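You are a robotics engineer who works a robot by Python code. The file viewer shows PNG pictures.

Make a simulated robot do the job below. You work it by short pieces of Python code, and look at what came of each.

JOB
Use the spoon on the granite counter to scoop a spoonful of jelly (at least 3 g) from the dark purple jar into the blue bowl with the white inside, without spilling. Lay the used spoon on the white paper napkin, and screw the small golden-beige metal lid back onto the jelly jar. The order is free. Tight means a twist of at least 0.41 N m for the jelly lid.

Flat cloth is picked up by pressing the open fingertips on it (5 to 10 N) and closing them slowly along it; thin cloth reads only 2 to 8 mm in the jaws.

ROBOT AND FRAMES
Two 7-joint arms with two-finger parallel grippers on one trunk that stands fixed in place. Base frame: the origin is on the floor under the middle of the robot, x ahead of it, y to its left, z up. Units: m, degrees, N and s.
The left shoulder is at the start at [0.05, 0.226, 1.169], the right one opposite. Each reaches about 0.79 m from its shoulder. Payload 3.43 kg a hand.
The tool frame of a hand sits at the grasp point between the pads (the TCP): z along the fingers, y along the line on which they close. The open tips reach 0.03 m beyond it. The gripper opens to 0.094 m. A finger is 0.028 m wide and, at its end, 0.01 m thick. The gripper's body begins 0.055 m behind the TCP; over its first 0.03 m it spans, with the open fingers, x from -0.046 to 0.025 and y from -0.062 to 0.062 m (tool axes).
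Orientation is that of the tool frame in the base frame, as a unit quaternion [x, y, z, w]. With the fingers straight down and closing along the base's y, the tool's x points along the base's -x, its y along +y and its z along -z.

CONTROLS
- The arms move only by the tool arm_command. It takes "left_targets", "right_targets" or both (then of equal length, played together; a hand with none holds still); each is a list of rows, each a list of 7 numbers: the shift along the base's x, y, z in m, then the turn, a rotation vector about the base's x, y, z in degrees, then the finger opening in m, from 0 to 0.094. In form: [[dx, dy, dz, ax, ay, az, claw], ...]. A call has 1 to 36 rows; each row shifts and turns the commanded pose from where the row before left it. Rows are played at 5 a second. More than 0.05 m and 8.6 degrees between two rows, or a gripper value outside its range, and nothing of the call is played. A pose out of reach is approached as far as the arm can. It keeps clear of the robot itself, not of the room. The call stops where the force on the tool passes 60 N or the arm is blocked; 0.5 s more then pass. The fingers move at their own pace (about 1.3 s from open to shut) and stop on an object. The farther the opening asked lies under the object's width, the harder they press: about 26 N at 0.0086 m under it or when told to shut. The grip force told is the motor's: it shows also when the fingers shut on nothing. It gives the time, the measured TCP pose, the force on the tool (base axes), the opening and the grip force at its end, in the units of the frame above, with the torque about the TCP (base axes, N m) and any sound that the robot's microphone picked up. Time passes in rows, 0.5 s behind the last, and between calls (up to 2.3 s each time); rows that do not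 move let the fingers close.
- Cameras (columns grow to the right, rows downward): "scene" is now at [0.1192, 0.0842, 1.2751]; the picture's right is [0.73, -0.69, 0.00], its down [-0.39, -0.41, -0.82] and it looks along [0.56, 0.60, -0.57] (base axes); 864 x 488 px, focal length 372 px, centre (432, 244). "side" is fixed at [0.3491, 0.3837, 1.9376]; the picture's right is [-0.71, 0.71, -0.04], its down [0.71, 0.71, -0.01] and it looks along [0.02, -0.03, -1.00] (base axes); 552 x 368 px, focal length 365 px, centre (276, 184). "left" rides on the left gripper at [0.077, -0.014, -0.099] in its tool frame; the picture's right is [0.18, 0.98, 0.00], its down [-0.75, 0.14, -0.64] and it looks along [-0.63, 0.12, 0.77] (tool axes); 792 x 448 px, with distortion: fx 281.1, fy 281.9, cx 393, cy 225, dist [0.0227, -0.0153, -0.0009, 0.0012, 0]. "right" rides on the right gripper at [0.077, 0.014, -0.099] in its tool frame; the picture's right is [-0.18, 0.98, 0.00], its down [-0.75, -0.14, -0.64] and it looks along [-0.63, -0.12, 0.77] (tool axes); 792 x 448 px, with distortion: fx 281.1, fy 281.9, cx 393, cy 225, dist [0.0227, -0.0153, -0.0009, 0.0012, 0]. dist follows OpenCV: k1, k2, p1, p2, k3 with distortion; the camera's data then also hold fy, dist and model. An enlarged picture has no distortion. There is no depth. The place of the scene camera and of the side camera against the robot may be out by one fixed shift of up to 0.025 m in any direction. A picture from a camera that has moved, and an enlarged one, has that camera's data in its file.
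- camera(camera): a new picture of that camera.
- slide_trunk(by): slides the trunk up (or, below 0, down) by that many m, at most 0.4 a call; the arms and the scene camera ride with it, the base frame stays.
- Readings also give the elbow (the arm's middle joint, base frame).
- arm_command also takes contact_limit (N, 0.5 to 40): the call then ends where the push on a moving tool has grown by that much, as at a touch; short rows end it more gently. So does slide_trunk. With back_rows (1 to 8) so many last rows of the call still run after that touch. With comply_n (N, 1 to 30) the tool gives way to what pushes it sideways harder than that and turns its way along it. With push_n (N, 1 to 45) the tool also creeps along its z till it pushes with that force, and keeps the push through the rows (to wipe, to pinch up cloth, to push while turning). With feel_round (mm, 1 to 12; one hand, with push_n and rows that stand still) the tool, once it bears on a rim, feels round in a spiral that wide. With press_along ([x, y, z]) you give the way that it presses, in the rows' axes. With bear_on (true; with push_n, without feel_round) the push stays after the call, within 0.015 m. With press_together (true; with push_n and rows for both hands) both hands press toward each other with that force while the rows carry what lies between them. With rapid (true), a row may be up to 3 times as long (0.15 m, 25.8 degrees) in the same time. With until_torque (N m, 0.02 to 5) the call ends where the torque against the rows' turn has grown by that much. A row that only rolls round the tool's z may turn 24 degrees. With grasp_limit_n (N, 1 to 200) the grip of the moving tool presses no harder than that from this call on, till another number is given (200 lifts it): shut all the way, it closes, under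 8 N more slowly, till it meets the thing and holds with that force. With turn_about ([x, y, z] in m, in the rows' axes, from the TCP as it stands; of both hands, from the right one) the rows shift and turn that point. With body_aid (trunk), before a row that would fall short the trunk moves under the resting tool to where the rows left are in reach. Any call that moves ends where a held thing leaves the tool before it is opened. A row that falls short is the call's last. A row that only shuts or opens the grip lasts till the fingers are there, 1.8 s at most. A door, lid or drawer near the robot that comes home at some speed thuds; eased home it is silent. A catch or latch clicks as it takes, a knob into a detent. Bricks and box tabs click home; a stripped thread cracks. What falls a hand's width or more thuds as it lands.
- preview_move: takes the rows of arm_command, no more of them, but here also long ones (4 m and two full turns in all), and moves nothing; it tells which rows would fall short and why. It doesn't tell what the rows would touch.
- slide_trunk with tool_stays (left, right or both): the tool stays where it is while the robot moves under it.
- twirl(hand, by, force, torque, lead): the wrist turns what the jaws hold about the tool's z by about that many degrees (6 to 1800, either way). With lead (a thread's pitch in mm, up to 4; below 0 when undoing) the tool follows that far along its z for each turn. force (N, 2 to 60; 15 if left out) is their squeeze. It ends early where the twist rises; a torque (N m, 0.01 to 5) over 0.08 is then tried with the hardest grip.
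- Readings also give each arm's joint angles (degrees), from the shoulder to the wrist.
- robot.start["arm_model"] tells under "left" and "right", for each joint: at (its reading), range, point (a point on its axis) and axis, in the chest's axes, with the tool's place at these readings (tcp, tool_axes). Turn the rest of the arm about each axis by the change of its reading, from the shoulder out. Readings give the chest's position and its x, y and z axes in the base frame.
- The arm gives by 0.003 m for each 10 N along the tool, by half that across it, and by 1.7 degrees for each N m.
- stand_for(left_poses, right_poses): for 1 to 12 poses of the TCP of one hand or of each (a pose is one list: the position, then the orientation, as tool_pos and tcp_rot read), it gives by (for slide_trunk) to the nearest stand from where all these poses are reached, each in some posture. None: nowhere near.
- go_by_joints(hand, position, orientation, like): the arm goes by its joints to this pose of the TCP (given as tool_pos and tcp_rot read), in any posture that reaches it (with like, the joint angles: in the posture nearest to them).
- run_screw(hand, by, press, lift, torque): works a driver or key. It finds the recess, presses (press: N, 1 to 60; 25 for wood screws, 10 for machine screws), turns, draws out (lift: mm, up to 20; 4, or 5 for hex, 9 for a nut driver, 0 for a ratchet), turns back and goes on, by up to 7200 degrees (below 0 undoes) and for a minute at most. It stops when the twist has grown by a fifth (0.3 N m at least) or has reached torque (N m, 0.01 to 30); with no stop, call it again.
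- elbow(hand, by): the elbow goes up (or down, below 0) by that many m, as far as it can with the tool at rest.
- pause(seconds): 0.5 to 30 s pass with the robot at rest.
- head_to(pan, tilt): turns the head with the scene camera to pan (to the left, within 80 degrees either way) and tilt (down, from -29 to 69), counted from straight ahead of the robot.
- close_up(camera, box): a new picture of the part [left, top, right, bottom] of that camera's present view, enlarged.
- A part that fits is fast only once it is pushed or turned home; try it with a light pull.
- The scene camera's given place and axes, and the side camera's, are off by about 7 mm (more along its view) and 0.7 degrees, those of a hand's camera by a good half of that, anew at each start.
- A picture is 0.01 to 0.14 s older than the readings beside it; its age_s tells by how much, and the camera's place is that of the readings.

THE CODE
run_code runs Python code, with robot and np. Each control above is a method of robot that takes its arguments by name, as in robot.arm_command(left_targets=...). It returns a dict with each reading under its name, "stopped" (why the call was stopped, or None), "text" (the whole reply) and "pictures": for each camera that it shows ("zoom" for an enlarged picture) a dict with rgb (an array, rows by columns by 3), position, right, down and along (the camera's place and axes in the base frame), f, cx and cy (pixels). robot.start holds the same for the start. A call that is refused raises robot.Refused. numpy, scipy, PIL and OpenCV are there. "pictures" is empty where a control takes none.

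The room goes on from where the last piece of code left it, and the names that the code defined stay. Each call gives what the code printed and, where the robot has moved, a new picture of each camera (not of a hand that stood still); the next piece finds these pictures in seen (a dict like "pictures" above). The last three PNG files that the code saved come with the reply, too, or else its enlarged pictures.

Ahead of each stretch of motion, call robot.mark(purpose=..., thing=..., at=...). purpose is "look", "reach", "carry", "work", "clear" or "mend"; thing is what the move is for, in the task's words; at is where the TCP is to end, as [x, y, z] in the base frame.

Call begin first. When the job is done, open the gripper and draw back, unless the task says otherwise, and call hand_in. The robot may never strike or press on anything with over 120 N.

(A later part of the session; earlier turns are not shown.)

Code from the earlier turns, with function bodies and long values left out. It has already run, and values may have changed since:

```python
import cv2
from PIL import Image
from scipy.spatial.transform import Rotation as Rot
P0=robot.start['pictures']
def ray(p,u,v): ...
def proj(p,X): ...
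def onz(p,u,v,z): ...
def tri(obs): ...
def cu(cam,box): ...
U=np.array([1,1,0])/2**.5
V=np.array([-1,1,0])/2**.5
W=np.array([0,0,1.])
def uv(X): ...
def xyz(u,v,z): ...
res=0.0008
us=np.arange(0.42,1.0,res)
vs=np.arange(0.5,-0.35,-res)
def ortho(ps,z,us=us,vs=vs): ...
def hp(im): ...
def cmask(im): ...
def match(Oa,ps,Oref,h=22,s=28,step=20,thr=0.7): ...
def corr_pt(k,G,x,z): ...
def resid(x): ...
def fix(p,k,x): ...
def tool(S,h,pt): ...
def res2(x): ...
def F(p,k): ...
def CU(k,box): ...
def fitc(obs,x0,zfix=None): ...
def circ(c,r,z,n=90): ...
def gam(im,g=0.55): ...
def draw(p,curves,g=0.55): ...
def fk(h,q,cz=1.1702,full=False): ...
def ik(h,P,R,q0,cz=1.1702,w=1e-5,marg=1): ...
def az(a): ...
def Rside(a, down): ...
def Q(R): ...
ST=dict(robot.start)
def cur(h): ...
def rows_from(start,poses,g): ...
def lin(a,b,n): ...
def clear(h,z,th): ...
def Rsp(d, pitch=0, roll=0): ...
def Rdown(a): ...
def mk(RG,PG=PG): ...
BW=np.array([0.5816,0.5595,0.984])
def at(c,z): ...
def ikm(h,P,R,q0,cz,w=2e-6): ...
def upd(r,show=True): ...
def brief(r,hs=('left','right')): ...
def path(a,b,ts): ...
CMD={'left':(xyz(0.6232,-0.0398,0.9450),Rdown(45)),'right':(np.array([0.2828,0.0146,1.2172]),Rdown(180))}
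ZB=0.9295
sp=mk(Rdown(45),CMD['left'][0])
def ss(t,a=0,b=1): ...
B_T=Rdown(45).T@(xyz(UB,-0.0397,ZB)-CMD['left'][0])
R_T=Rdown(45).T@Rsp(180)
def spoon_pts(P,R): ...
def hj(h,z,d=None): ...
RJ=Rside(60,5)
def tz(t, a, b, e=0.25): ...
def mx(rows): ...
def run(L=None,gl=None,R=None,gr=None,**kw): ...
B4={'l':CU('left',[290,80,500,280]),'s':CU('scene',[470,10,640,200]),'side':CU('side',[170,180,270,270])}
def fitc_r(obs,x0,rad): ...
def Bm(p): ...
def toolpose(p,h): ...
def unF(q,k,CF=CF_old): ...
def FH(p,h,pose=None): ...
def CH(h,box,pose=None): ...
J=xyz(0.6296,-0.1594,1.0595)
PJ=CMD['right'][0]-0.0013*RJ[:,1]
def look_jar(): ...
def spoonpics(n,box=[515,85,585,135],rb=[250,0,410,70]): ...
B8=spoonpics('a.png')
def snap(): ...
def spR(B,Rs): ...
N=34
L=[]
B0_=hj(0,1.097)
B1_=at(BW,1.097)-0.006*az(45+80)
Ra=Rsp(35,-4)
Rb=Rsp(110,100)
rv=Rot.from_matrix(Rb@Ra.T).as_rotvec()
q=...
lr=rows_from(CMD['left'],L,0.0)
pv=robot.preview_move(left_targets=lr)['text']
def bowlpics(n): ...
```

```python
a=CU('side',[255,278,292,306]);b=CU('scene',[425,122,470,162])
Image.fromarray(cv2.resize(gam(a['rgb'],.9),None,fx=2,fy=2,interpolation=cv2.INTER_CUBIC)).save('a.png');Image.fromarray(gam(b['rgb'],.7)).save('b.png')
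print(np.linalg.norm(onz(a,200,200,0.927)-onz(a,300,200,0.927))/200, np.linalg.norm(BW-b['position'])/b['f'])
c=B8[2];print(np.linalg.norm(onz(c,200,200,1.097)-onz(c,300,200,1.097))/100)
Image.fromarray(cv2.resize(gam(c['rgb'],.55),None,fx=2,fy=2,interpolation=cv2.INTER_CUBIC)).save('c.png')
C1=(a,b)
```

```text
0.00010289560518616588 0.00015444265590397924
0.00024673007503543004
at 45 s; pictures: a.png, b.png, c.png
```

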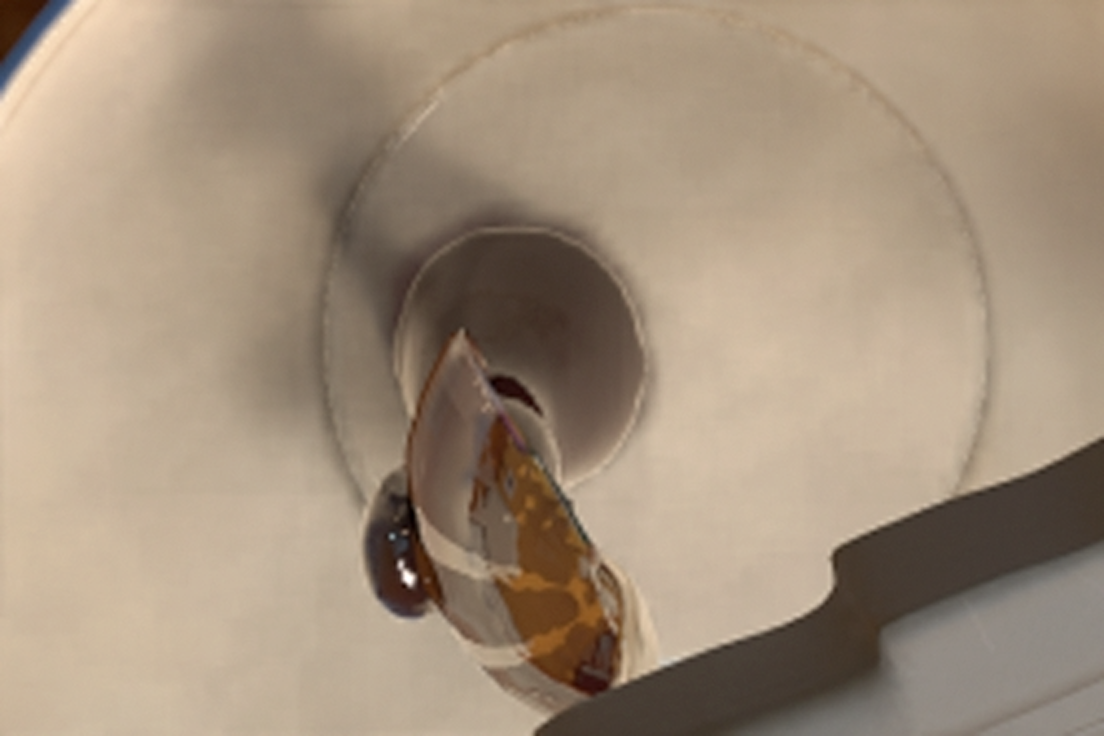

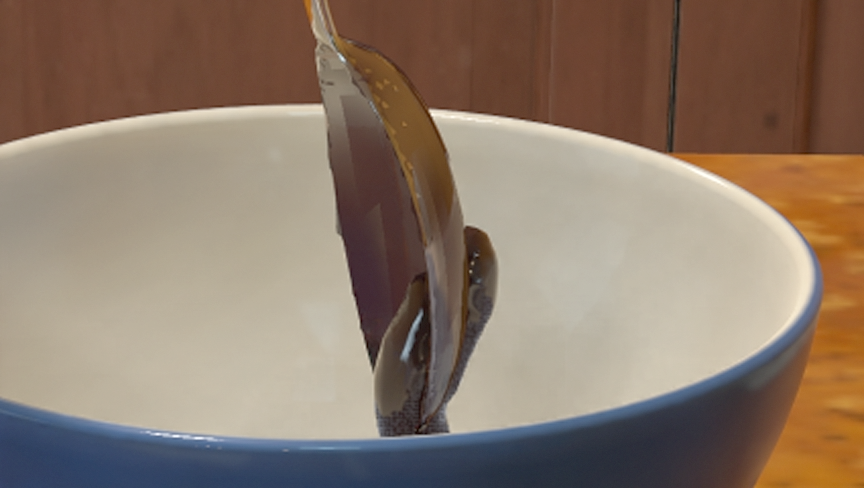

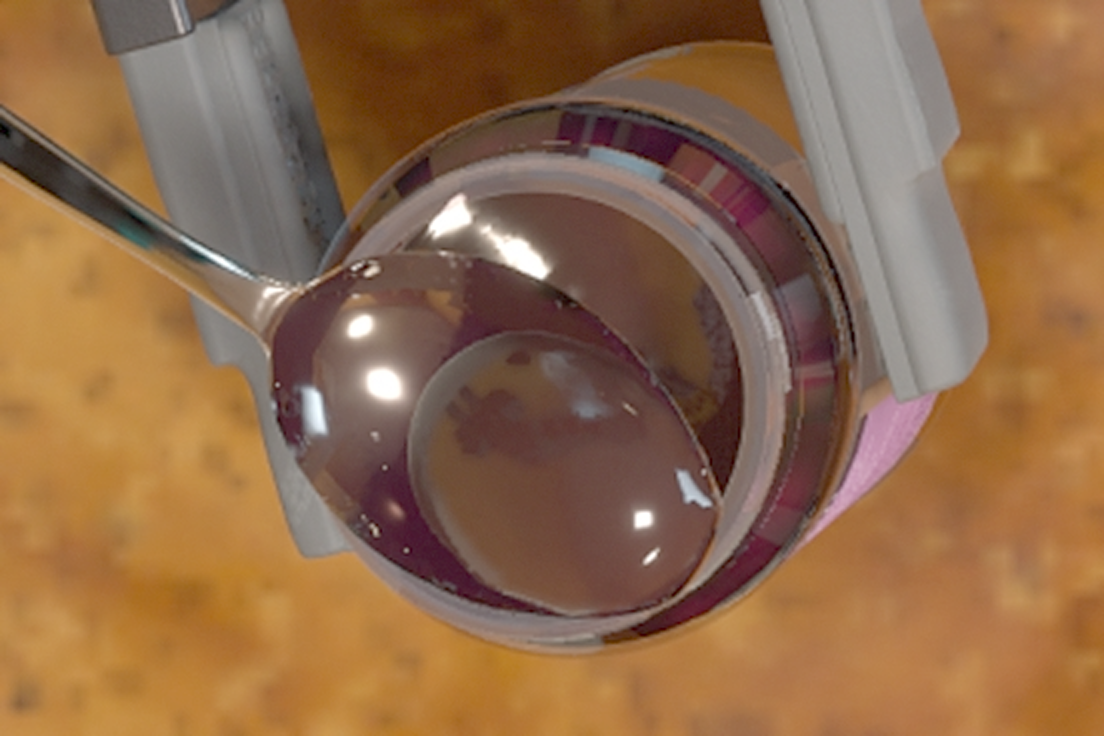

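```python
P,R=CMD['left'];zs=np.cumsum([0.03,0.04,-0.075,0.075,-0.075,0.045])
L=[(P+z*W,R) for z in zs]
robot.mark(purpose='work',thing='spoonful of jelly into the blue bowl',at=L[-1][0].tolist())
run(L,0.0,rapid=True)
upd(robot.pause(seconds=1.0),False)
a=CU('side',[255,278,292,306]);b=CU('scene',[425,102,470,142]);c=CH('left',[290,80,500,280])
Image.fromarray(cv2.resize(gam(a['rgb'],.9),None,fx=2,fy=2,interpolation=cv2.INTER_CUBIC)).save('a.png');Image.fromarray(gam(b['rgb'],.7)).save('b.png')
Image.fromarray(np.hstack([B4['l']['rgb'][:,250:600],c['rgb'][:,250:600]])).save('c.png')
C2=(a,b)
```

```text
t 46.2 stopped None chest 1.1181
left [0.7956 0.0134 1.1538] F [-0.2, 0.2, -1.3] T [-0.02, -0.02, 0.0] gap 0.0115 26.0 [81.2, 80.8, -78.5, 58.8, 9.8, 47.9, -97.5]
right [ 0.6165 -0.1628  1.0027] F [0.9, 1.9, 2.4] T [-0.13, -0.1, -0.05] gap 0.0718 21.9 [67.6, -21.1, -72.9, 45.9, -144.7, 8.2, 22.4]
  > left joints allow a turn about the tool's z of: [80.0, -270.0]
left err [ 0.0028 -0.0008 -0.0005] [ 0.1 -0.4 -0.1]
at 47 s; pictures: scene, left, side, a.png, b.png, c.png
```

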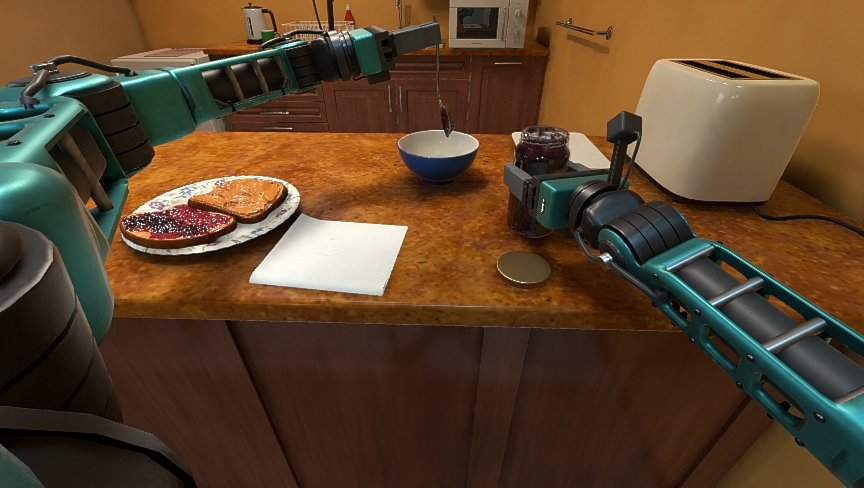

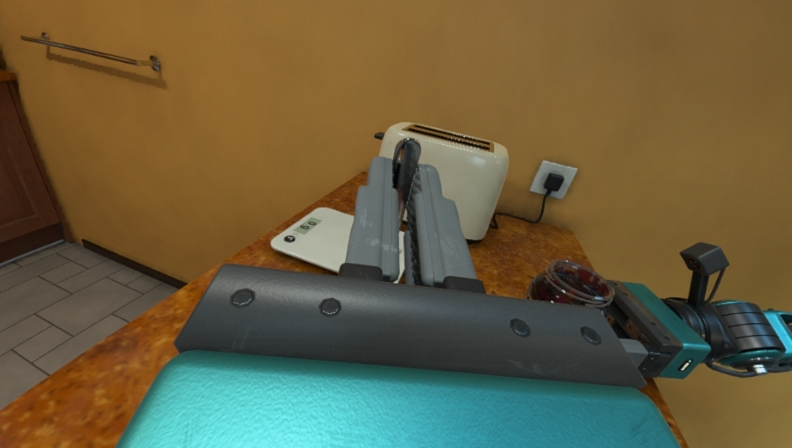

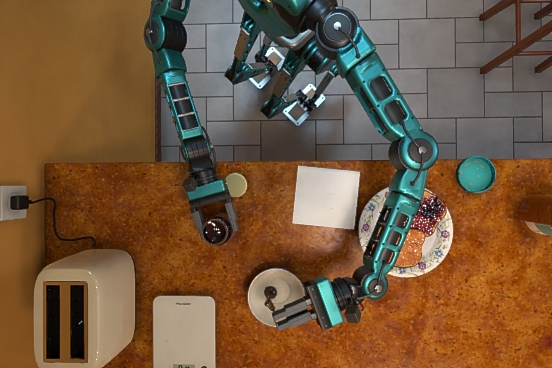

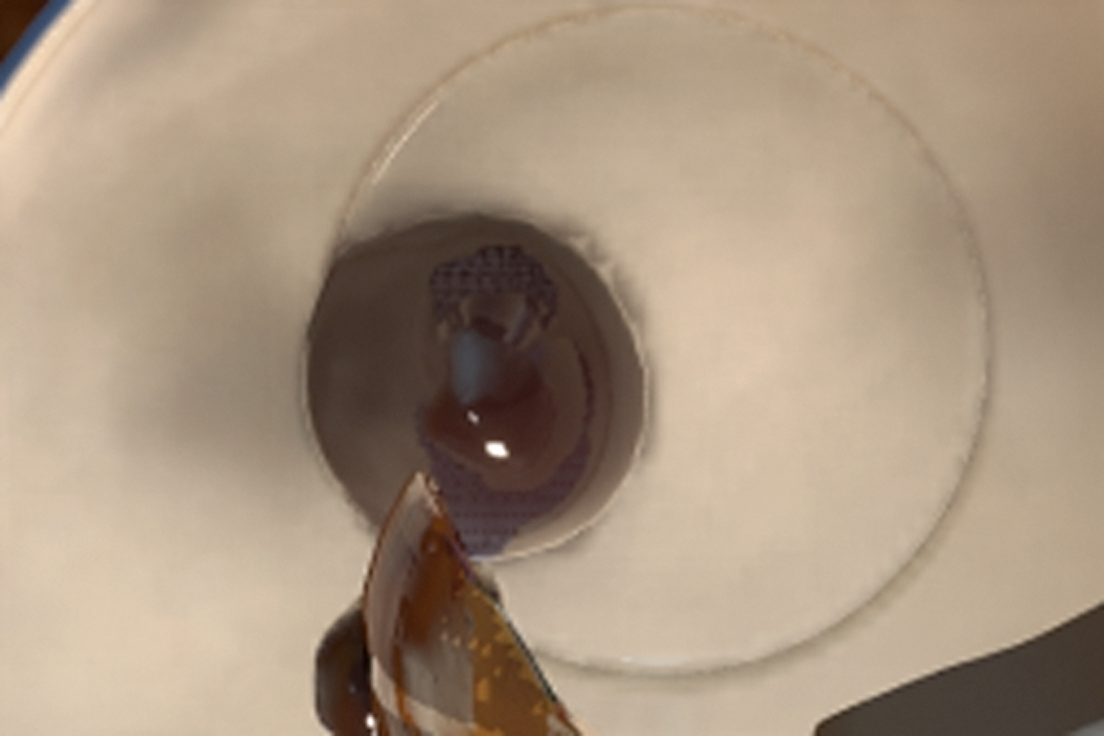

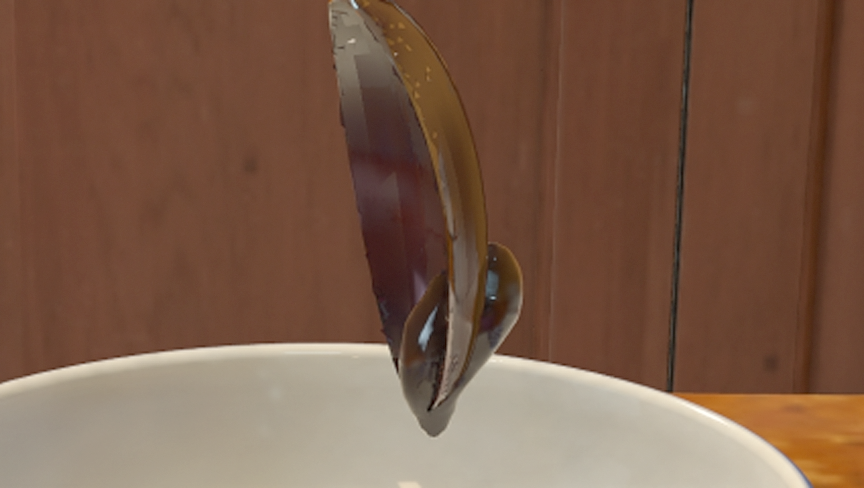

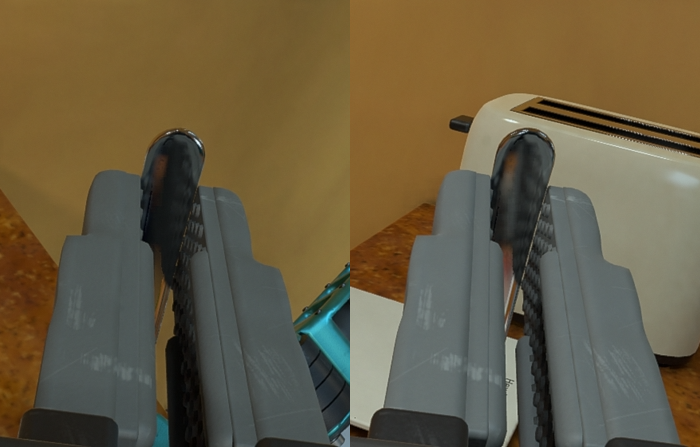

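```python
D1=CU('scene',[392,95,488,190]);D2=CU('side',[240,262,315,330])
w=spoon_pts(*CMD['left'])
cs=[(w[:144:4],(0,255,0)),(w[[1,2,3,73,74,75]],(255,0,0)),(circ(BW,0.0745,0.982,60),(255,255,0))]
Image.fromarray(draw(D1,cs,0.7)).save('a.png');Image.fromarray(draw(D2,cs,0.8)).save('b.png')
Image.fromarray(draw(C2[1],cs,0.7)).save('c.png')
```

```text
at 47 s; pictures: a.png, b.png, c.png
```

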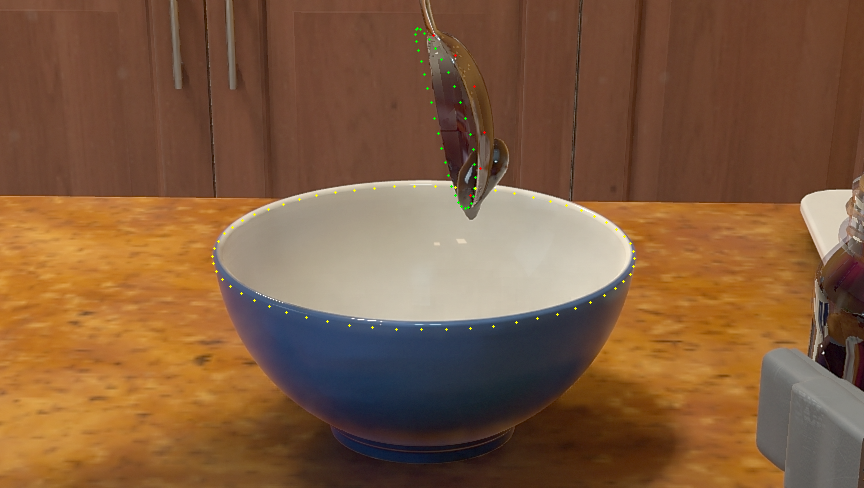

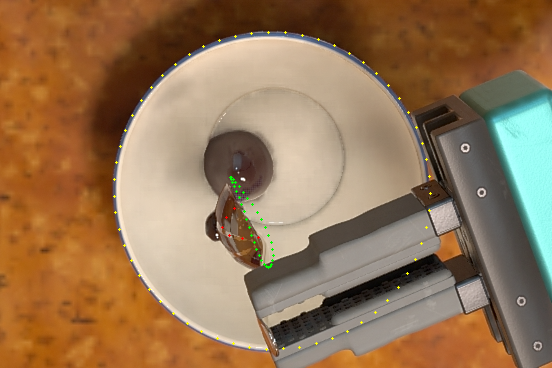

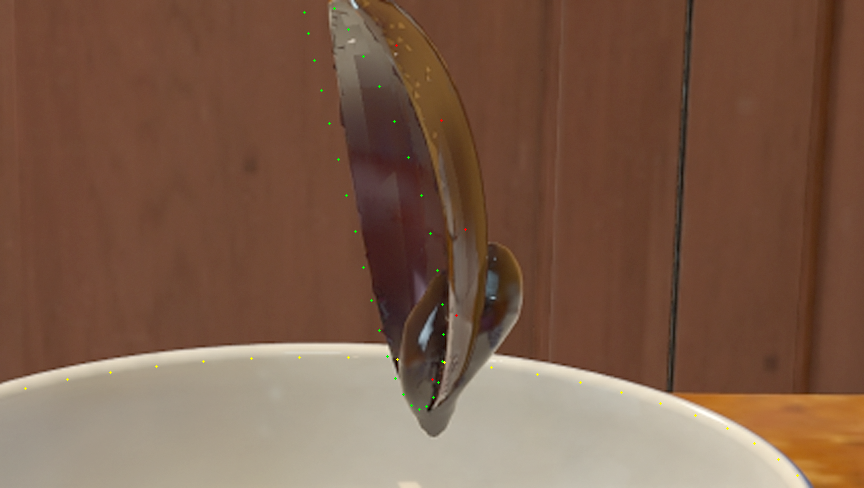

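```python
bi=fitc([(D1,[(221,255),(420,185),(626,259),(440,320),(300,306),(560,302)]),(D2,[(121,190),(272,38),(165,82),(380,82),(165,300)])],np.r_[BW,0.071]);print('inner rim',bi,uv(bi[0][:3]))
from scipy.interpolate import CubicSpline
for sil in ([(213,258),(220,290),(238,335),(265,375),(300,408),(330,424)],[(633,262),(626,295),(608,337),(580,378),(545,410),(515,426)]):
    s_=CubicSpline(range(6),sil)(np.linspace(0,5,60))
    print([(round(z,3),round(min(np.linalg.norm(onz(D1,u,v,z)[:2]-bi[0][:2]) for u,v in s_),4)) for z in (0.98,0.975,0.97,0.965,0.96,0.955,0.95,0.94)])
# spoon's back outline -> in the plane through the spoon's middle
Xb,e=tri([(D1,498,163),(D2,215,227)]);print('bead',uv(Xb),e)
dv=az(45+110);nv=np.cross(W,dv)
for q in [(333,3),(400,10),(440,60),(470,130),(486,210),(487,260),(480,320),(467,367),(432,410),(523,290)]:
    o,d=ray(C2[1],*q);X=o+d*((Xb-o)@nv)/(d@nv);print(q,'h',round((X-bi[0][:3])@dv,4),'side',round((X-bi[0][:3])@nv,4),'z',round(X[2],4),'spoon frame',(R_T.T@(CMD['left'][1].T@(X-CMD['left'][0])-B_T)))
print(uv(cur('left')[0]),uv(CMD['left'][0]),uv(fk('left',ST['left_joint angles'],ST['chest position'][2])[0]),ST['right_ft_force'],ST['right_finger_gap'],ST['right_finger_force'])
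```

```text
inner rim (array([0.5811, 0.5592, 0.984 , 0.0713]), np.float64(0.0006577498963214033)) [ 0.8063 -0.0155  0.984 ]
[(0.98, np.float64(0.0739)), (0.975, np.float64(0.073)), (0.97, np.float64(0.0718)), (0.965, np.float64(0.0702)), (0.96, np.float64(0.0685)), (0.955, np.float64(0.0663)), (0.95, np.float64(0.0636)), (0.94, np.float64(0.0563))]
[(0.98, np.float64(0.074)), (0.975, np.float64(0.0733)), (0.97, np.float64(0.0722)), (0.965, np.float64(0.0707)), (0.96, np.float64(0.0688)), (0.955, np.float64(0.0666)), (0.95, np.float64(0.064)), (0.94, np.float64(0.0571))]
bead [ 0.8149 -0.0409  1.0111] [0.0003, 0.0003]
(333, 3) h -0.0013 side 0.0006 z 1.0551 spoon frame [-0.0274 -0.0019 -0.0005]
(400, 10) h -0.0112 side 0.0006 z 1.0534 spoon frame [-0.024  -0.0019 -0.01  ]
(440, 60) h -0.0174 side 0.0006 z 1.0461 spoon frame [-0.0158 -0.0019 -0.0148]
(470, 130) h -0.0222 side 0.0006 z 1.036 spoon frame [-0.005  -0.0019 -0.0178]
(486, 210) h -0.025 side 0.0006 z 1.0245 spoon frame [ 0.0068 -0.0019 -0.0186]
(487, 260) h -0.0254 side 0.0006 z 1.0173 spoon frame [ 0.014  -0.0019 -0.0177]
(480, 320) h -0.0246 side 0.0006 z 1.0086 spoon frame [ 0.0224 -0.0019 -0.0153]
(467, 367) h -0.0227 side 0.0006 z 1.0019 spoon frame [ 0.0287 -0.0019 -0.0123]
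(432, 410) h -0.0174 side 0.0006 z 0.996 spoon frame [ 0.0336 -0.0019 -0.006 ]
(523, 290) h -0.0312 side 0.0006 z 1.0124 spoon frame [ 0.0198 -0.0019 -0.0225]
[0.7954 0.0135 1.1534] [0.7927 0.0141 1.1543] [0.7947 0.014  1.1529] [1.0, 1.0, 2.6] 0.0718 22.6
at 47 s; pictures: none, as the robot has not moved
```

```python
BW=bi[0][:3].copy()
CS=np.array([0.0195,-0.002,-0.0163])
rin=lambda z:np.interp(z,[0.95,0.955,0.96,0.965,0.97,0.975,0.984],[0.0603,0.063,0.0654,0.0673,0.069,0.0701,0.0713])
def wp(d,z,gap,pitch):
    Rs=Rsp(d,pitch);C=at(BW,z)-(rin(z)-gap)*az(45+d);return spR(C-Rs@CS,Rs)
L1=path(CMD['left'],wp(132,0.963,0.008,84),[ss(t) for t in np.arange(1,8)/7])
L2=[wp(132,0.963,0.004,84),wp(131,0.963,0.0015,84),wp(129,0.963,0.0,84)]+[wp(129-19*t,0.963+0.003*t,0,84+5*t) for t in np.arange(1,7)/6]+[wp(109,0.968,0.003,90),wp(109,0.972,0.009,90)]
print(robot.preview_move(left_targets=rows_from(CMD['left'],L1+L2,0))['text'],mx(rows_from(CMD['left'],L1+L2,0)))
robot.mark(purpose='work',thing='wipe the jelly off the spoon inside the blue bowl',at=L2[-1][0].tolist())
r=run(L1+L2,0.0,contact_limit=3)
B9=bowlpics('a.png')
a=CU('side',[242,272,290,308]);Image.fromarray(cv2.resize(gam(a['rgb'],.9),None,fx=2,fy=2,interpolation=cv2.INTER_CUBIC)).save('b.png')
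```

```text
every row is in reach (np.float64(0.017857997012895088), np.float64(5.777183896615533))
t 53.4 stopped None chest 1.1181
left [ 0.8134 -0.0431  1.1217] F [0.5, -0.3, -0.6] T [-0.01, 0.02, 0.0] gap 0.0115 26.4 [83.4, 71.0, -78.6, 50.8, -7.3, 46.7, -86.7]
right [ 0.6164 -0.1628  1.0027] F [1.1, 0.6, 2.5] T [-0.02, 0.01, 0.02] gap 0.0718 21.9 [67.7, -21.1, -73.0, 45.8, -144.6, 8.1, 22.4]
  > left joints allow a turn about the tool's z of: [90.0, -270.0]
left err [-0.0002  0.0002 -0.0008] [ 0.1 -0.3 -0. ]
at 53 s; pictures: scene, left, side, a.png, b.png
```

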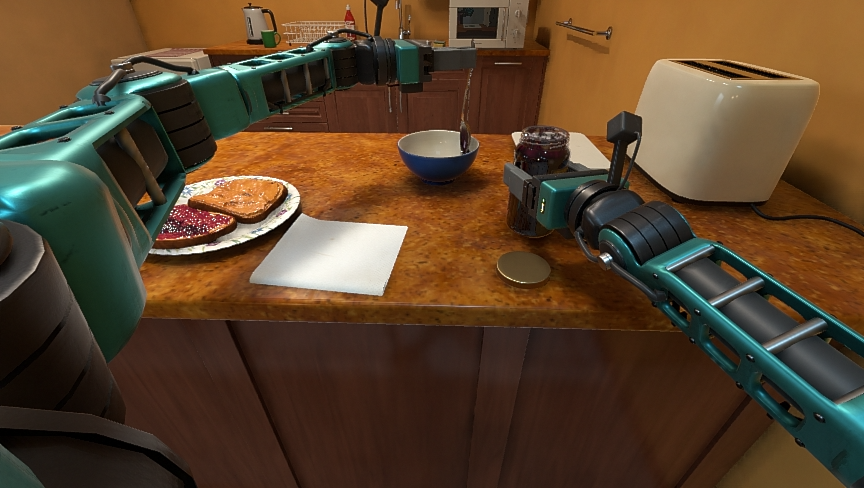

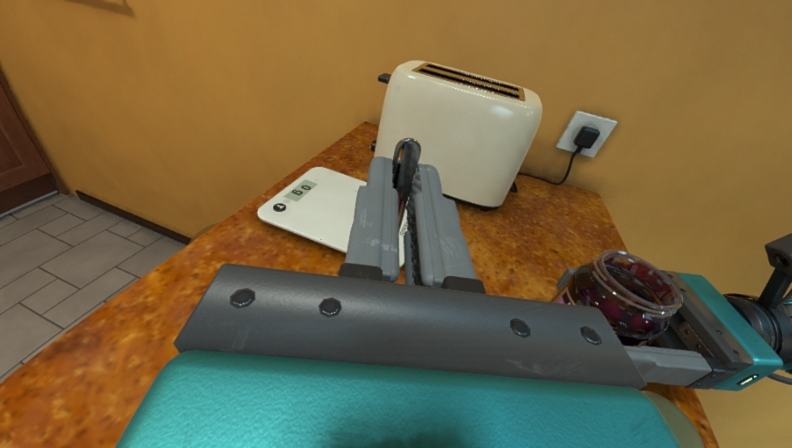

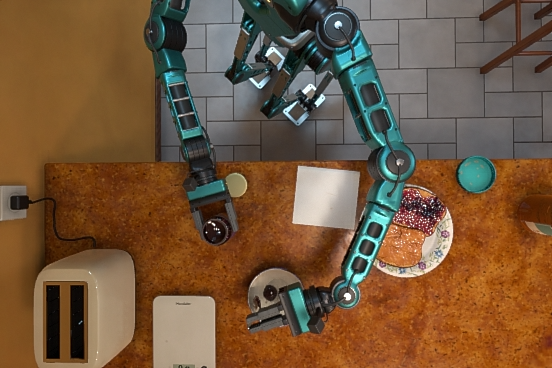

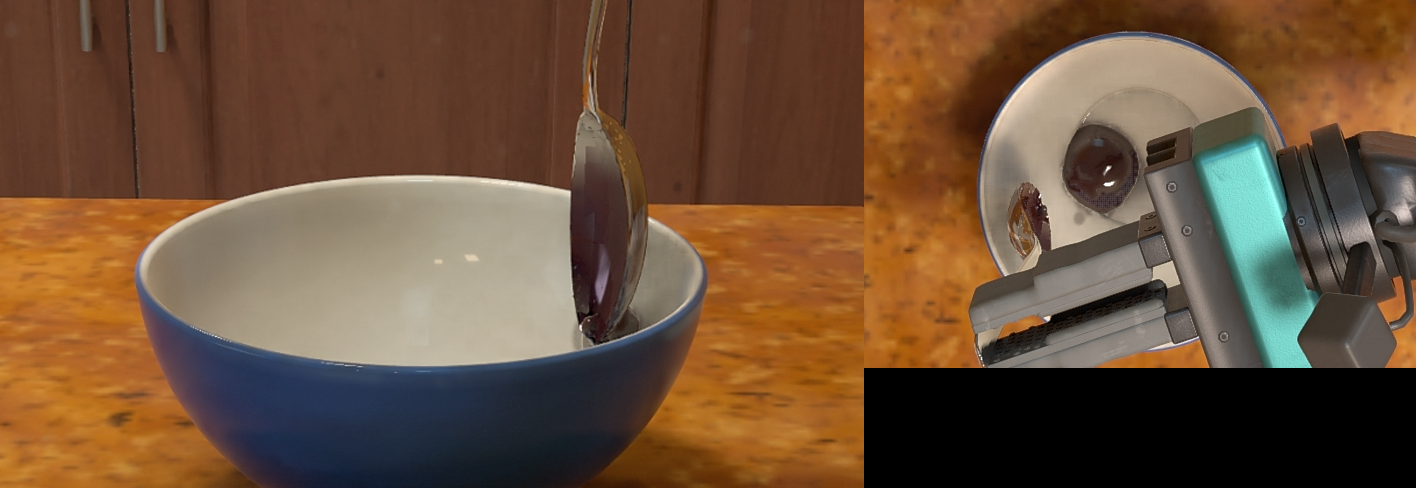

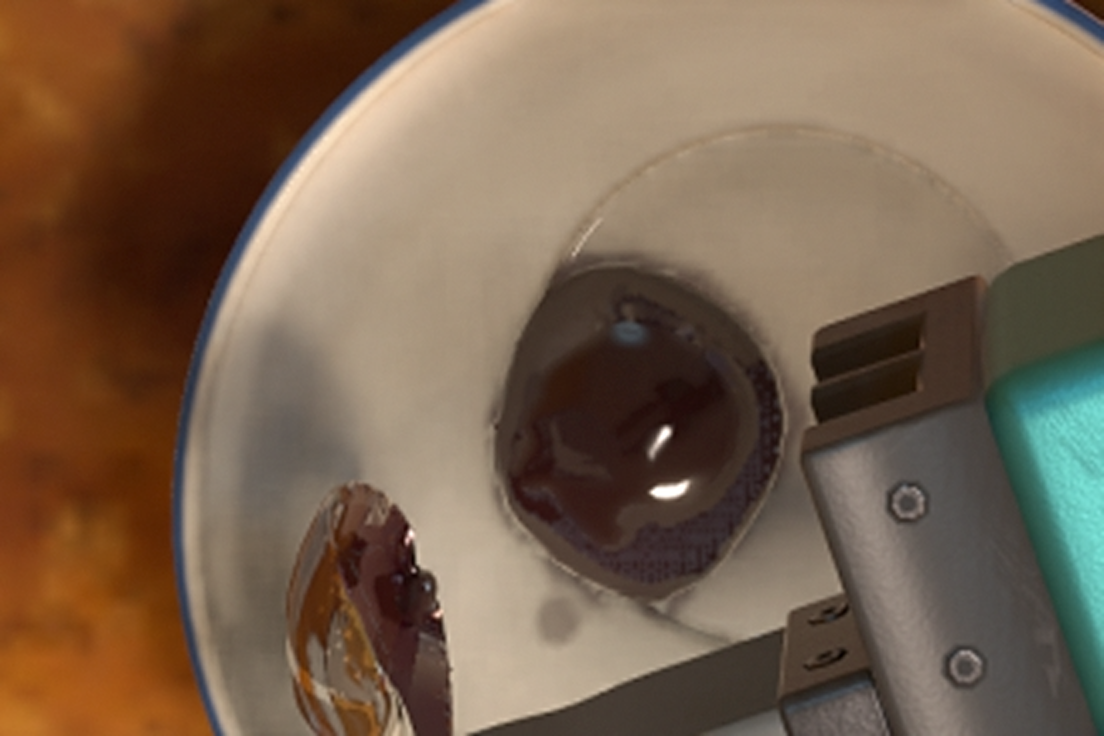

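```python
# napkin points from the flattened start views (z=0.922 grid): pixel -> ray
def oray(k,col,row):
    G=us[::-1][0]*U-row*res*U+(vs[0]-col*res)*V+0.922*W
    return (F(P0[k],k),)+tuple(proj(P0[k],G)[0])
w_=len(vs);h_=len(us)
for n,(a,b,c) in dict(stain=[(457,512),(1515,530),(459,1242)],fr=[(591,464),(1648,478),(590,1193)],nr=[(570,660),(1629,678),(570,1386)],nl=[(357,637),(1417,656),(364,1364)],fl=[(373,425),(1436,459),(383,1164)]).items():
    X,e=tri([oray('scene',*a),oray('side',b[0]-w_,b[1]),oray('left',c[0],c[1]-h_)]);print(n,uv(X),e)
_=cu('scene',[240,200,420,305]);_=cu('scene',[445,115,485,160])
```

```text
stain [0.585  0.131  0.9176] [0.0003, 0.0006, 0.0003]
fr [0.6253 0.0258 0.9164] [0.0005, 0.0002, 0.0005]
nr [0.4686 0.0417 0.9171] [0.0001, 0.0001, 0.0002]
nl [0.4864 0.2086 0.9171] [0.001, 0.0007, 0.0004]
fl [0.6398 0.1908 0.9274] [0.0011, 0.0004, 0.0007]
at 53 s; pictures: 141_zoom.png, 142_zoom.png
```

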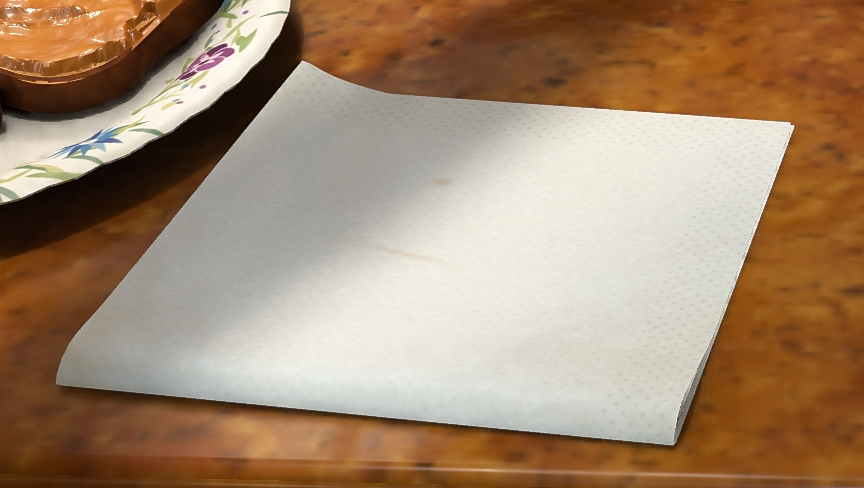

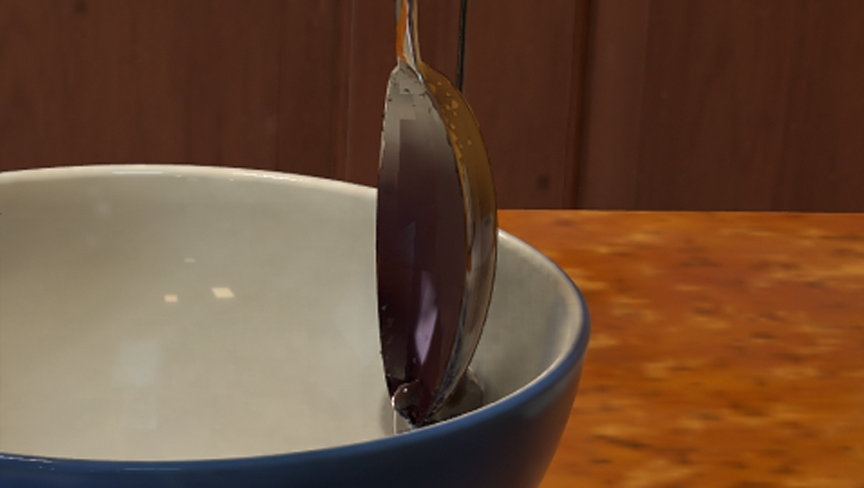

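```python
nl=xyz(0.4864,0.2086,0);fr_=xyz(0.6253,0.0258,0);dn=(nl-fr_)/np.linalg.norm(nl-fr_);DN=np.degrees(np.arctan2(dn@V,dn@U))
Bn=at((nl+fr_)/2+dn*(0.0942-0.031-0.001),ZB+0.0015)
Pn,Rn=sp(Bn,DN)
P,R=CMD['left'];Bs=P+R@B_T;Rs0=R@R_T;Bm_=xyz(0.79,0.0,1.035);Rsm=Rsp(45,0);rv=Rot.from_matrix(Rs0@Rsm.T).as_rotvec()
Pm,_=spR(Bm_,Rsm)
N=34;L=[];Rr=[];gr=[];q=ST['left_joint angles']
PRB=PJ-0.19*RJ[:,2]+0.02*RJ[:,1]
for t in np.arange(1,N+1)/N:
    a=tz(t,0.02,0.52,0.2);b=ss(t,0.42,1.0)
    B=Bs+(Bm_-Bs)*ss(t,0,0.42)
    P1,R1=spR(B,Rot.from_rotvec(rv*(1-a)).as_matrix()@Rsm)
    dP=(Pn+0.008*W-Pm)*ss(t,0.42,0.97);dP[2]=(Pn[2]+0.008-Pm[2])*ss(t,0.6,1)
    L.append((P1+dP,Rot.from_rotvec(W*np.radians(DN-45)*ss(t,0.44,0.97)).as_matrix()@R1))
    Rr.append((PJ-0.19*RJ[:,2]*ss(t,0.1,0.7)+0.02*RJ[:,1]*ss(t,0.35,0.7),RJ))
    P,R=L[-1];w=spoon_pts(P,R)
    w=np.vstack([w]+[P+R@[x,y,z] for x in(-.014,.014) for y in(-.02,.02) for z in(.03,0,-.03)]+[P+R@[x,y,-.055] for x in(-.046,0,.025) for y in(-.05,0,.05)]+[P+R@[x,y,-.085] for x in(.06,.1) for y in(-.035,.01)])
    dj=np.hypot(np.maximum(np.linalg.norm(w[:,:2]-J[:2],axis=1)-0.037,0),np.maximum(w[:,2]-J[2],0)).min()
    db=np.hypot(np.linalg.norm(w[:,:2]-BW[:2],axis=1)-0.073,w[:,2]-0.984).min()
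    q,e,m=ikm('left',P,R,q,1.118)
    print(uv(w[0]),'tilt',round(np.degrees(np.arccos(min(1,-R[2,2])))),'jar',round(dj,3),'bowl',round(db,3),q.round(),round(e,4))
lr=rows_from(CMD['left'],L,0.0);rr=rows_from(CMD['right'],Rr,0.094);pv=robot.preview_move(left_targets=lr,right_targets=rr)['text'];print(mx(lr),pv)
```

```text
[ 0.8192 -0.0593  0.9609] tilt 90 jar 0.157 bowl 0.015 [ 84.  71. -79.  51.  -8.  47. -86.] 0.0
[ 0.8182 -0.0562  0.9626] tilt 88 jar 0.158 bowl 0.018 [ 85.  71. -80.  51. -11.  48. -84.] 0.0
[ 0.8169 -0.0508  0.9652] tilt 85 jar 0.157 bowl 0.023 [ 89.  70. -81.  49. -16.  51. -82.] 0.0
[ 0.8155 -0.0433  0.9688] tilt 80 jar 0.149 bowl 0.029 [ 93.  68. -84.  46. -23.  56. -80.] 0.0
[ 0.8141 -0.0347  0.9734] tilt 74 jar 0.139 bowl 0.036 [ 98.  65. -86.  43. -30.  62. -78.] 0.0
[ 0.8125 -0.0257  0.9788] tilt 68 jar 0.128 bowl 0.043 [101.  62. -89.  40. -35.  67. -78.] 0.0
[ 0.8111 -0.0167  0.9849] tilt 61 jar 0.117 bowl 0.05 [105.  59. -92.  38. -40.  72. -78.] 0.0
[ 0.8097 -0.0079  0.9913] tilt 54 jar 0.105 bowl 0.055 [107.  56. -95.  36. -44.  77. -79.] 0.0
[0.8086 0.0003 0.998 ] tilt 48 jar 0.091 bowl 0.055 [ 110.   54. -100.   35.  -46.   81.  -80.] 0.0
[0.8077 0.0076 1.0046] tilt 41 jar 0.077 bowl 0.053 [ 112.   51. -104.   35.  -49.   84.  -82.] 0.0
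[0.8072 0.0139 1.0109] tilt 34 jar 0.064 bowl 0.049 [ 114.   49. -108.   37.  -51.   86.  -83.] 0.0
[0.8072 0.0187 1.0167] tilt 27 jar 0.053 bowl 0.049 [ 115.   48. -111.   38.  -54.   88.  -84.] 0.0
[0.8077 0.0219 1.0219] tilt 21 jar 0.041 bowl 0.05 [ 116.   47. -113.   41.  -58.   90.  -85.] 0.0
[0.8089 0.0233 1.026 ] tilt 14 jar 0.034 bowl 0.051 [ 116.   45. -116.   43.  -61.   92.  -86.] 0.0
[0.81   0.0236 1.0291] tilt 7 jar 0.031 bowl 0.052 [ 116.   44. -117.   46.  -65.   93.  -87.] 0.0
[0.8074 0.0277 1.0312] tilt 3 jar 0.032 bowl 0.05 [ 117.   45. -119.   50.  -68.   94.  -86.] 0.0
[0.8002 0.0367 1.0323] tilt 0 jar 0.034 bowl 0.045 [ 117.   46. -119.   53.  -69.   94.  -83.] 0.0
[0.7887 0.0498 1.0325] tilt 0 jar 0.037 bowl 0.039 [ 118.   48. -120.   57.  -70.   94.  -79.] 0.0
[0.7733 0.0658 1.0325] tilt 0 jar 0.041 bowl 0.037 [ 120.   50. -120.   60.  -71.   94.  -73.] 0.0
[0.7544 0.0835 1.0325] tilt 0 jar 0.047 bowl 0.042 [ 121.   53. -120.   64.  -72.   94.  -67.] 0.0
[0.7326 0.1018 1.032 ] tilt 0 jar 0.055 bowl 0.055 [ 123.   55. -120.   68.  -72.   94.  -60.] 0.0
[0.7082 0.1198 1.0288] tilt 0 jar 0.064 bowl 0.06 [ 124.   58. -120.   73.  -74.   95.  -52.] 0.0
[0.682  0.1365 1.0233] tilt 0 jar 0.067 bowl 0.065 [ 125.   62. -120.   77.  -75.   95.  -44.] 0.0
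[0.6549 0.1514 1.0159] tilt 0 jar 0.061 bowl 0.072 [ 126.   65. -120.   81.  -76.   95.  -36.] 0.0
[0.6277 0.1638 1.007 ] tilt 0 jar 0.056 bowl 0.077 [ 126.   68. -120.   85.  -78.   95.  -28.] 0.0
[0.6013 0.1736 0.9971] tilt 0 jar 0.054 bowl 0.084 [ 126.   72. -119.   89.  -80.   95.  -21.] 0.0
[0.5767 0.1809 0.9866] tilt 0 jar 0.058 bowl 0.092 [ 125.   75. -118.   92.  -81.   95.  -14.] 0.0
[0.5546 0.1858 0.9761] tilt 0 jar 0.065 bowl 0.096 [ 124.   78. -117.   95.  -83.   95.   -8.] 0.0
[0.5356 0.1889 0.9659] tilt 0 jar 0.075 bowl 0.098 [ 122.   81. -116.   97.  -84.   95.   -2.] 0.0
[0.5202 0.1906 0.9565] tilt 0 jar 0.085 bowl 0.089 [ 120.   83. -114.   99.  -86.   95.    2.] 0.0
[0.5088 0.1913 0.9485] tilt 0 jar 0.093 bowl 0.083 [ 117.   84. -113.  101.  -87.   94.    5.] 0.0
[0.5017 0.1915 0.9421] tilt 0 jar 0.099 bowl 0.078 [ 115.   85. -111.  102.  -87.   94.    7.] 0.0
[0.4993 0.1916 0.938 ] tilt 0 jar 0.101 bowl 0.075 [ 114.   86. -110.  102.  -88.   93.    8.] 0.0
[0.4993 0.1916 0.9365] tilt 0 jar 0.101 bowl 0.074 [ 113.   86. -109.  102.  -88.   93.    8.] 0.0
(np.float64(0.017299041265957632), np.float64(7.816824870355809)) every row is in reach
at 53 s; pictures: scene, side
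```

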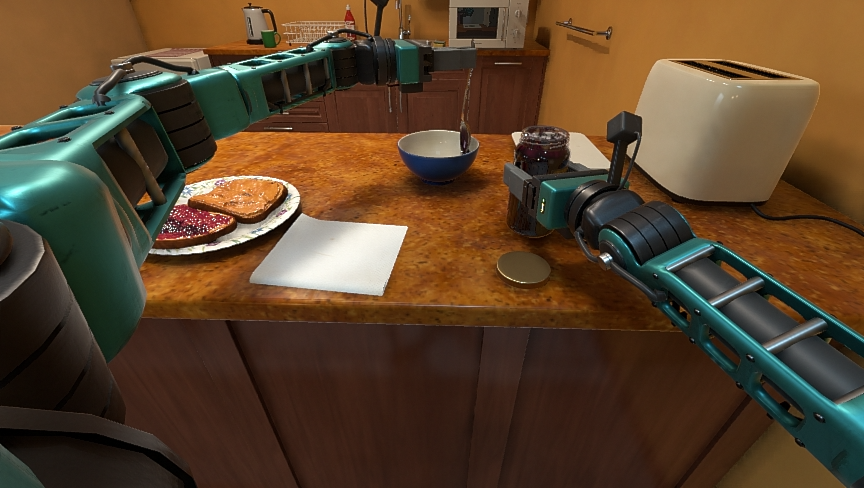

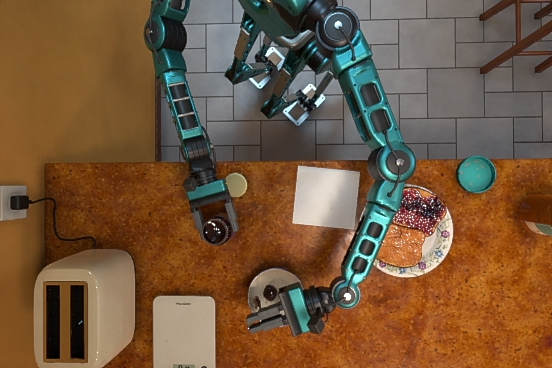

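```python
Rr=[(PJ-0.19*RJ[:,2]*ss(t,0.14,0.7)+0.02*RJ[:,1]*ss(t,0.38,0.7),RJ) for t in np.arange(1,N+1)/N]
robot.mark(purpose='carry',thing='used spoon to the white paper napkin',at=Pn.tolist())
run(L,0.0,Rr,0.094)
E1=CU('scene',[240,195,420,305]);E2=CU('side',[200,200,320,330]);E3=CH('left',[290,80,500,280])
```

```text
t 60.6 stopped None chest 1.1198
left [0.5973 0.0634 0.9549] F [-0.2, 0.1, 0.2] T [0.04, -0.07, -0.01] gap 0.0115 26.1 [126.4, 85.5, -124.0, 102.0, -86.9, 91.5, 7.9]
right [ 0.4376 -0.2324  1.0194] F [-0.5, -0.7, -0.1] T [0.0, 0.0, 0.05] gap 0.0939 0.0 [50.0, 13.3, -61.5, 104.5, -153.6, 30.8, 25.2]
  > left joints allow a turn about the tool's z of: [180.0, -160.0]
  > right joints allow a turn about the tool's z of: [100.0, -220.0]
left err [-0.0001  0.0011  0.0004] [-0.1 -0.1 -0.1]
right err [-0.0007 -0.0013 -0.0004] [-0.  0.  0.]
at 61 s; pictures: scene, right, left, side, 146_zoom.png, 147_zoom.png, 148_zoom.png
```

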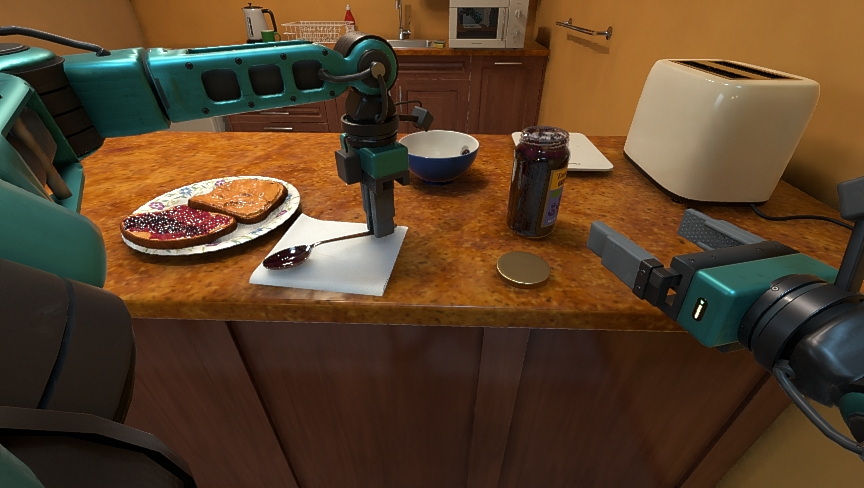

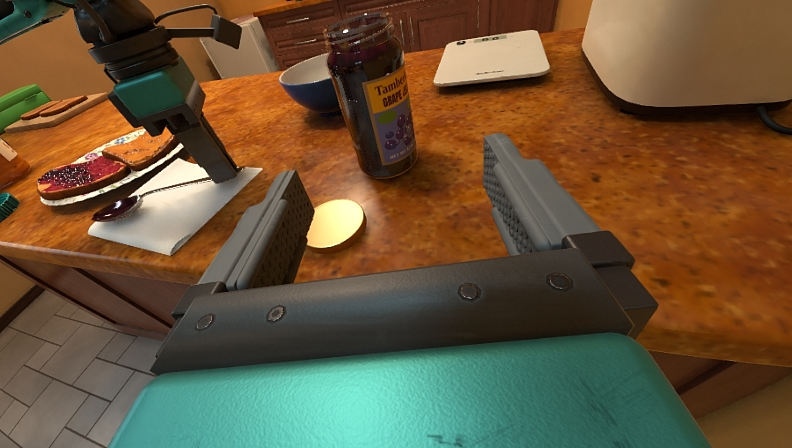

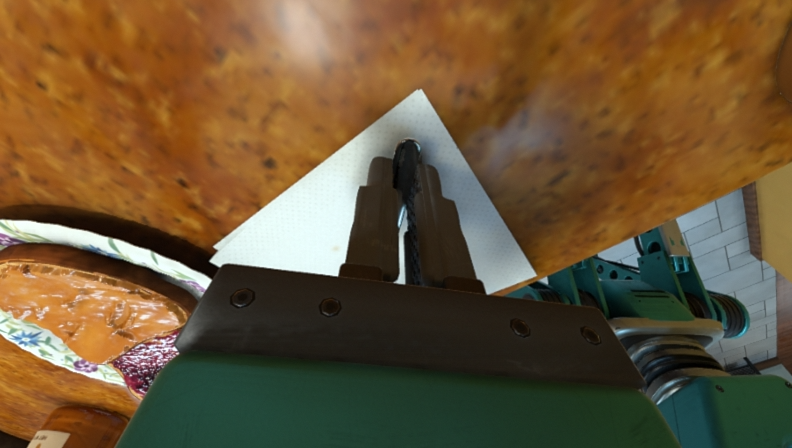

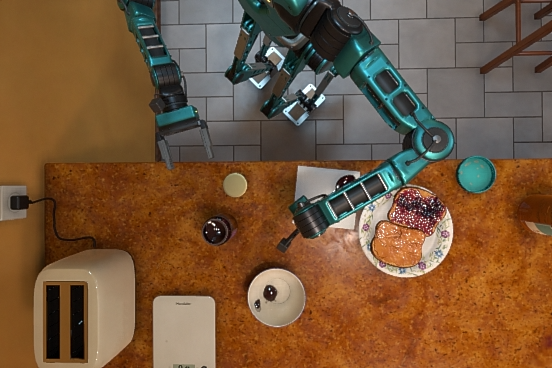

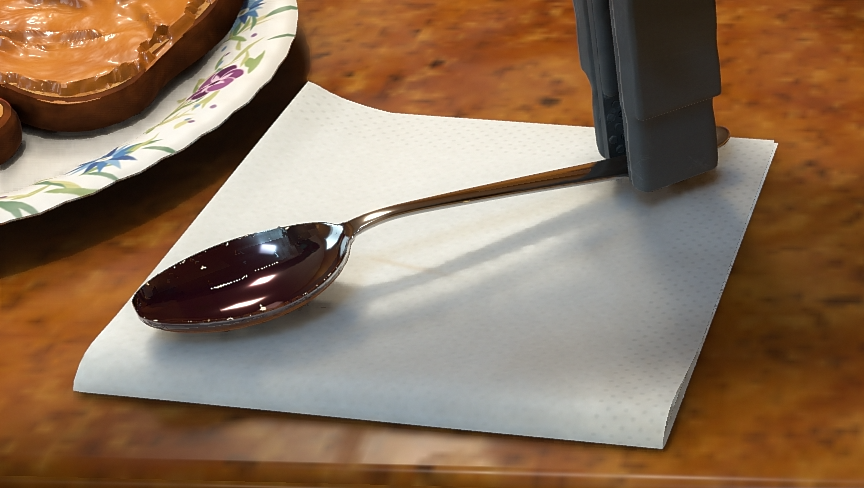

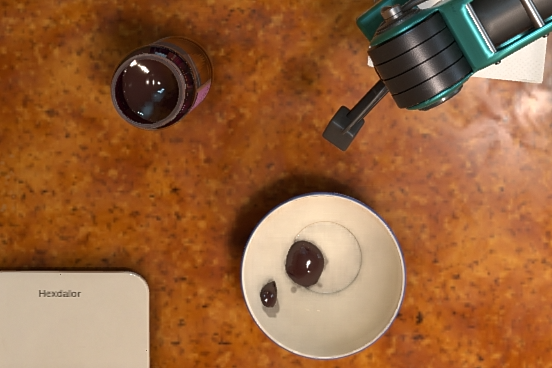

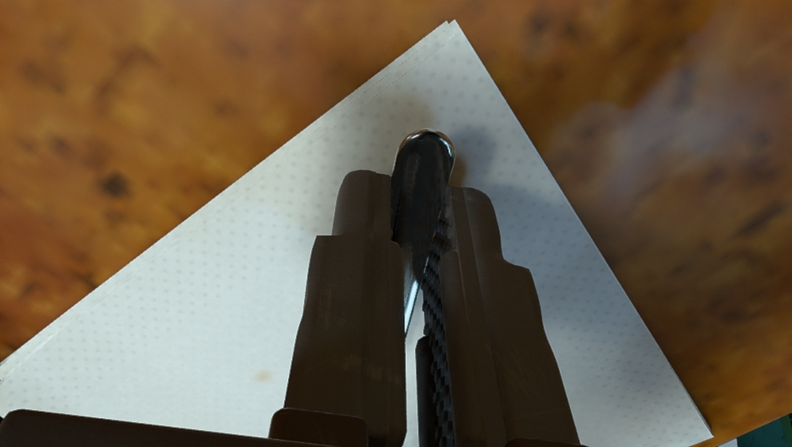

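```python
P,R=CMD['left']
r=run([(P-z*W,R) for z in(0.003,0.0055,0.0074)],0.0,contact_limit=2.5)
E1=CU('scene',[240,195,420,305])
```

```text
t 61.5 stopped None chest 1.1198
left [0.5982 0.0625 0.9476] F [-0.1, -0.2, 1.6] T [-0.03, -0.01, 0.02] gap 0.0115 26.1 [125.4, 85.4, -124.3, 101.9, -87.2, 90.4, 7.8]
right [ 0.4375 -0.2324  1.0196] F [0.0, 0.2, 0.5] T [-0.01, -0.04, 0.0] gap 0.0939 0.2 [50.0, 13.3, -61.5, 104.5, -153.6, 30.8, 25.2]
  > left joints allow a turn about the tool's z of: [180.0, -160.0]
left err [0.0008 0.0001 0.0005] [ 0.1 -0.  -0.1]
at 62 s; pictures: scene, left, side, 151_zoom.png
```

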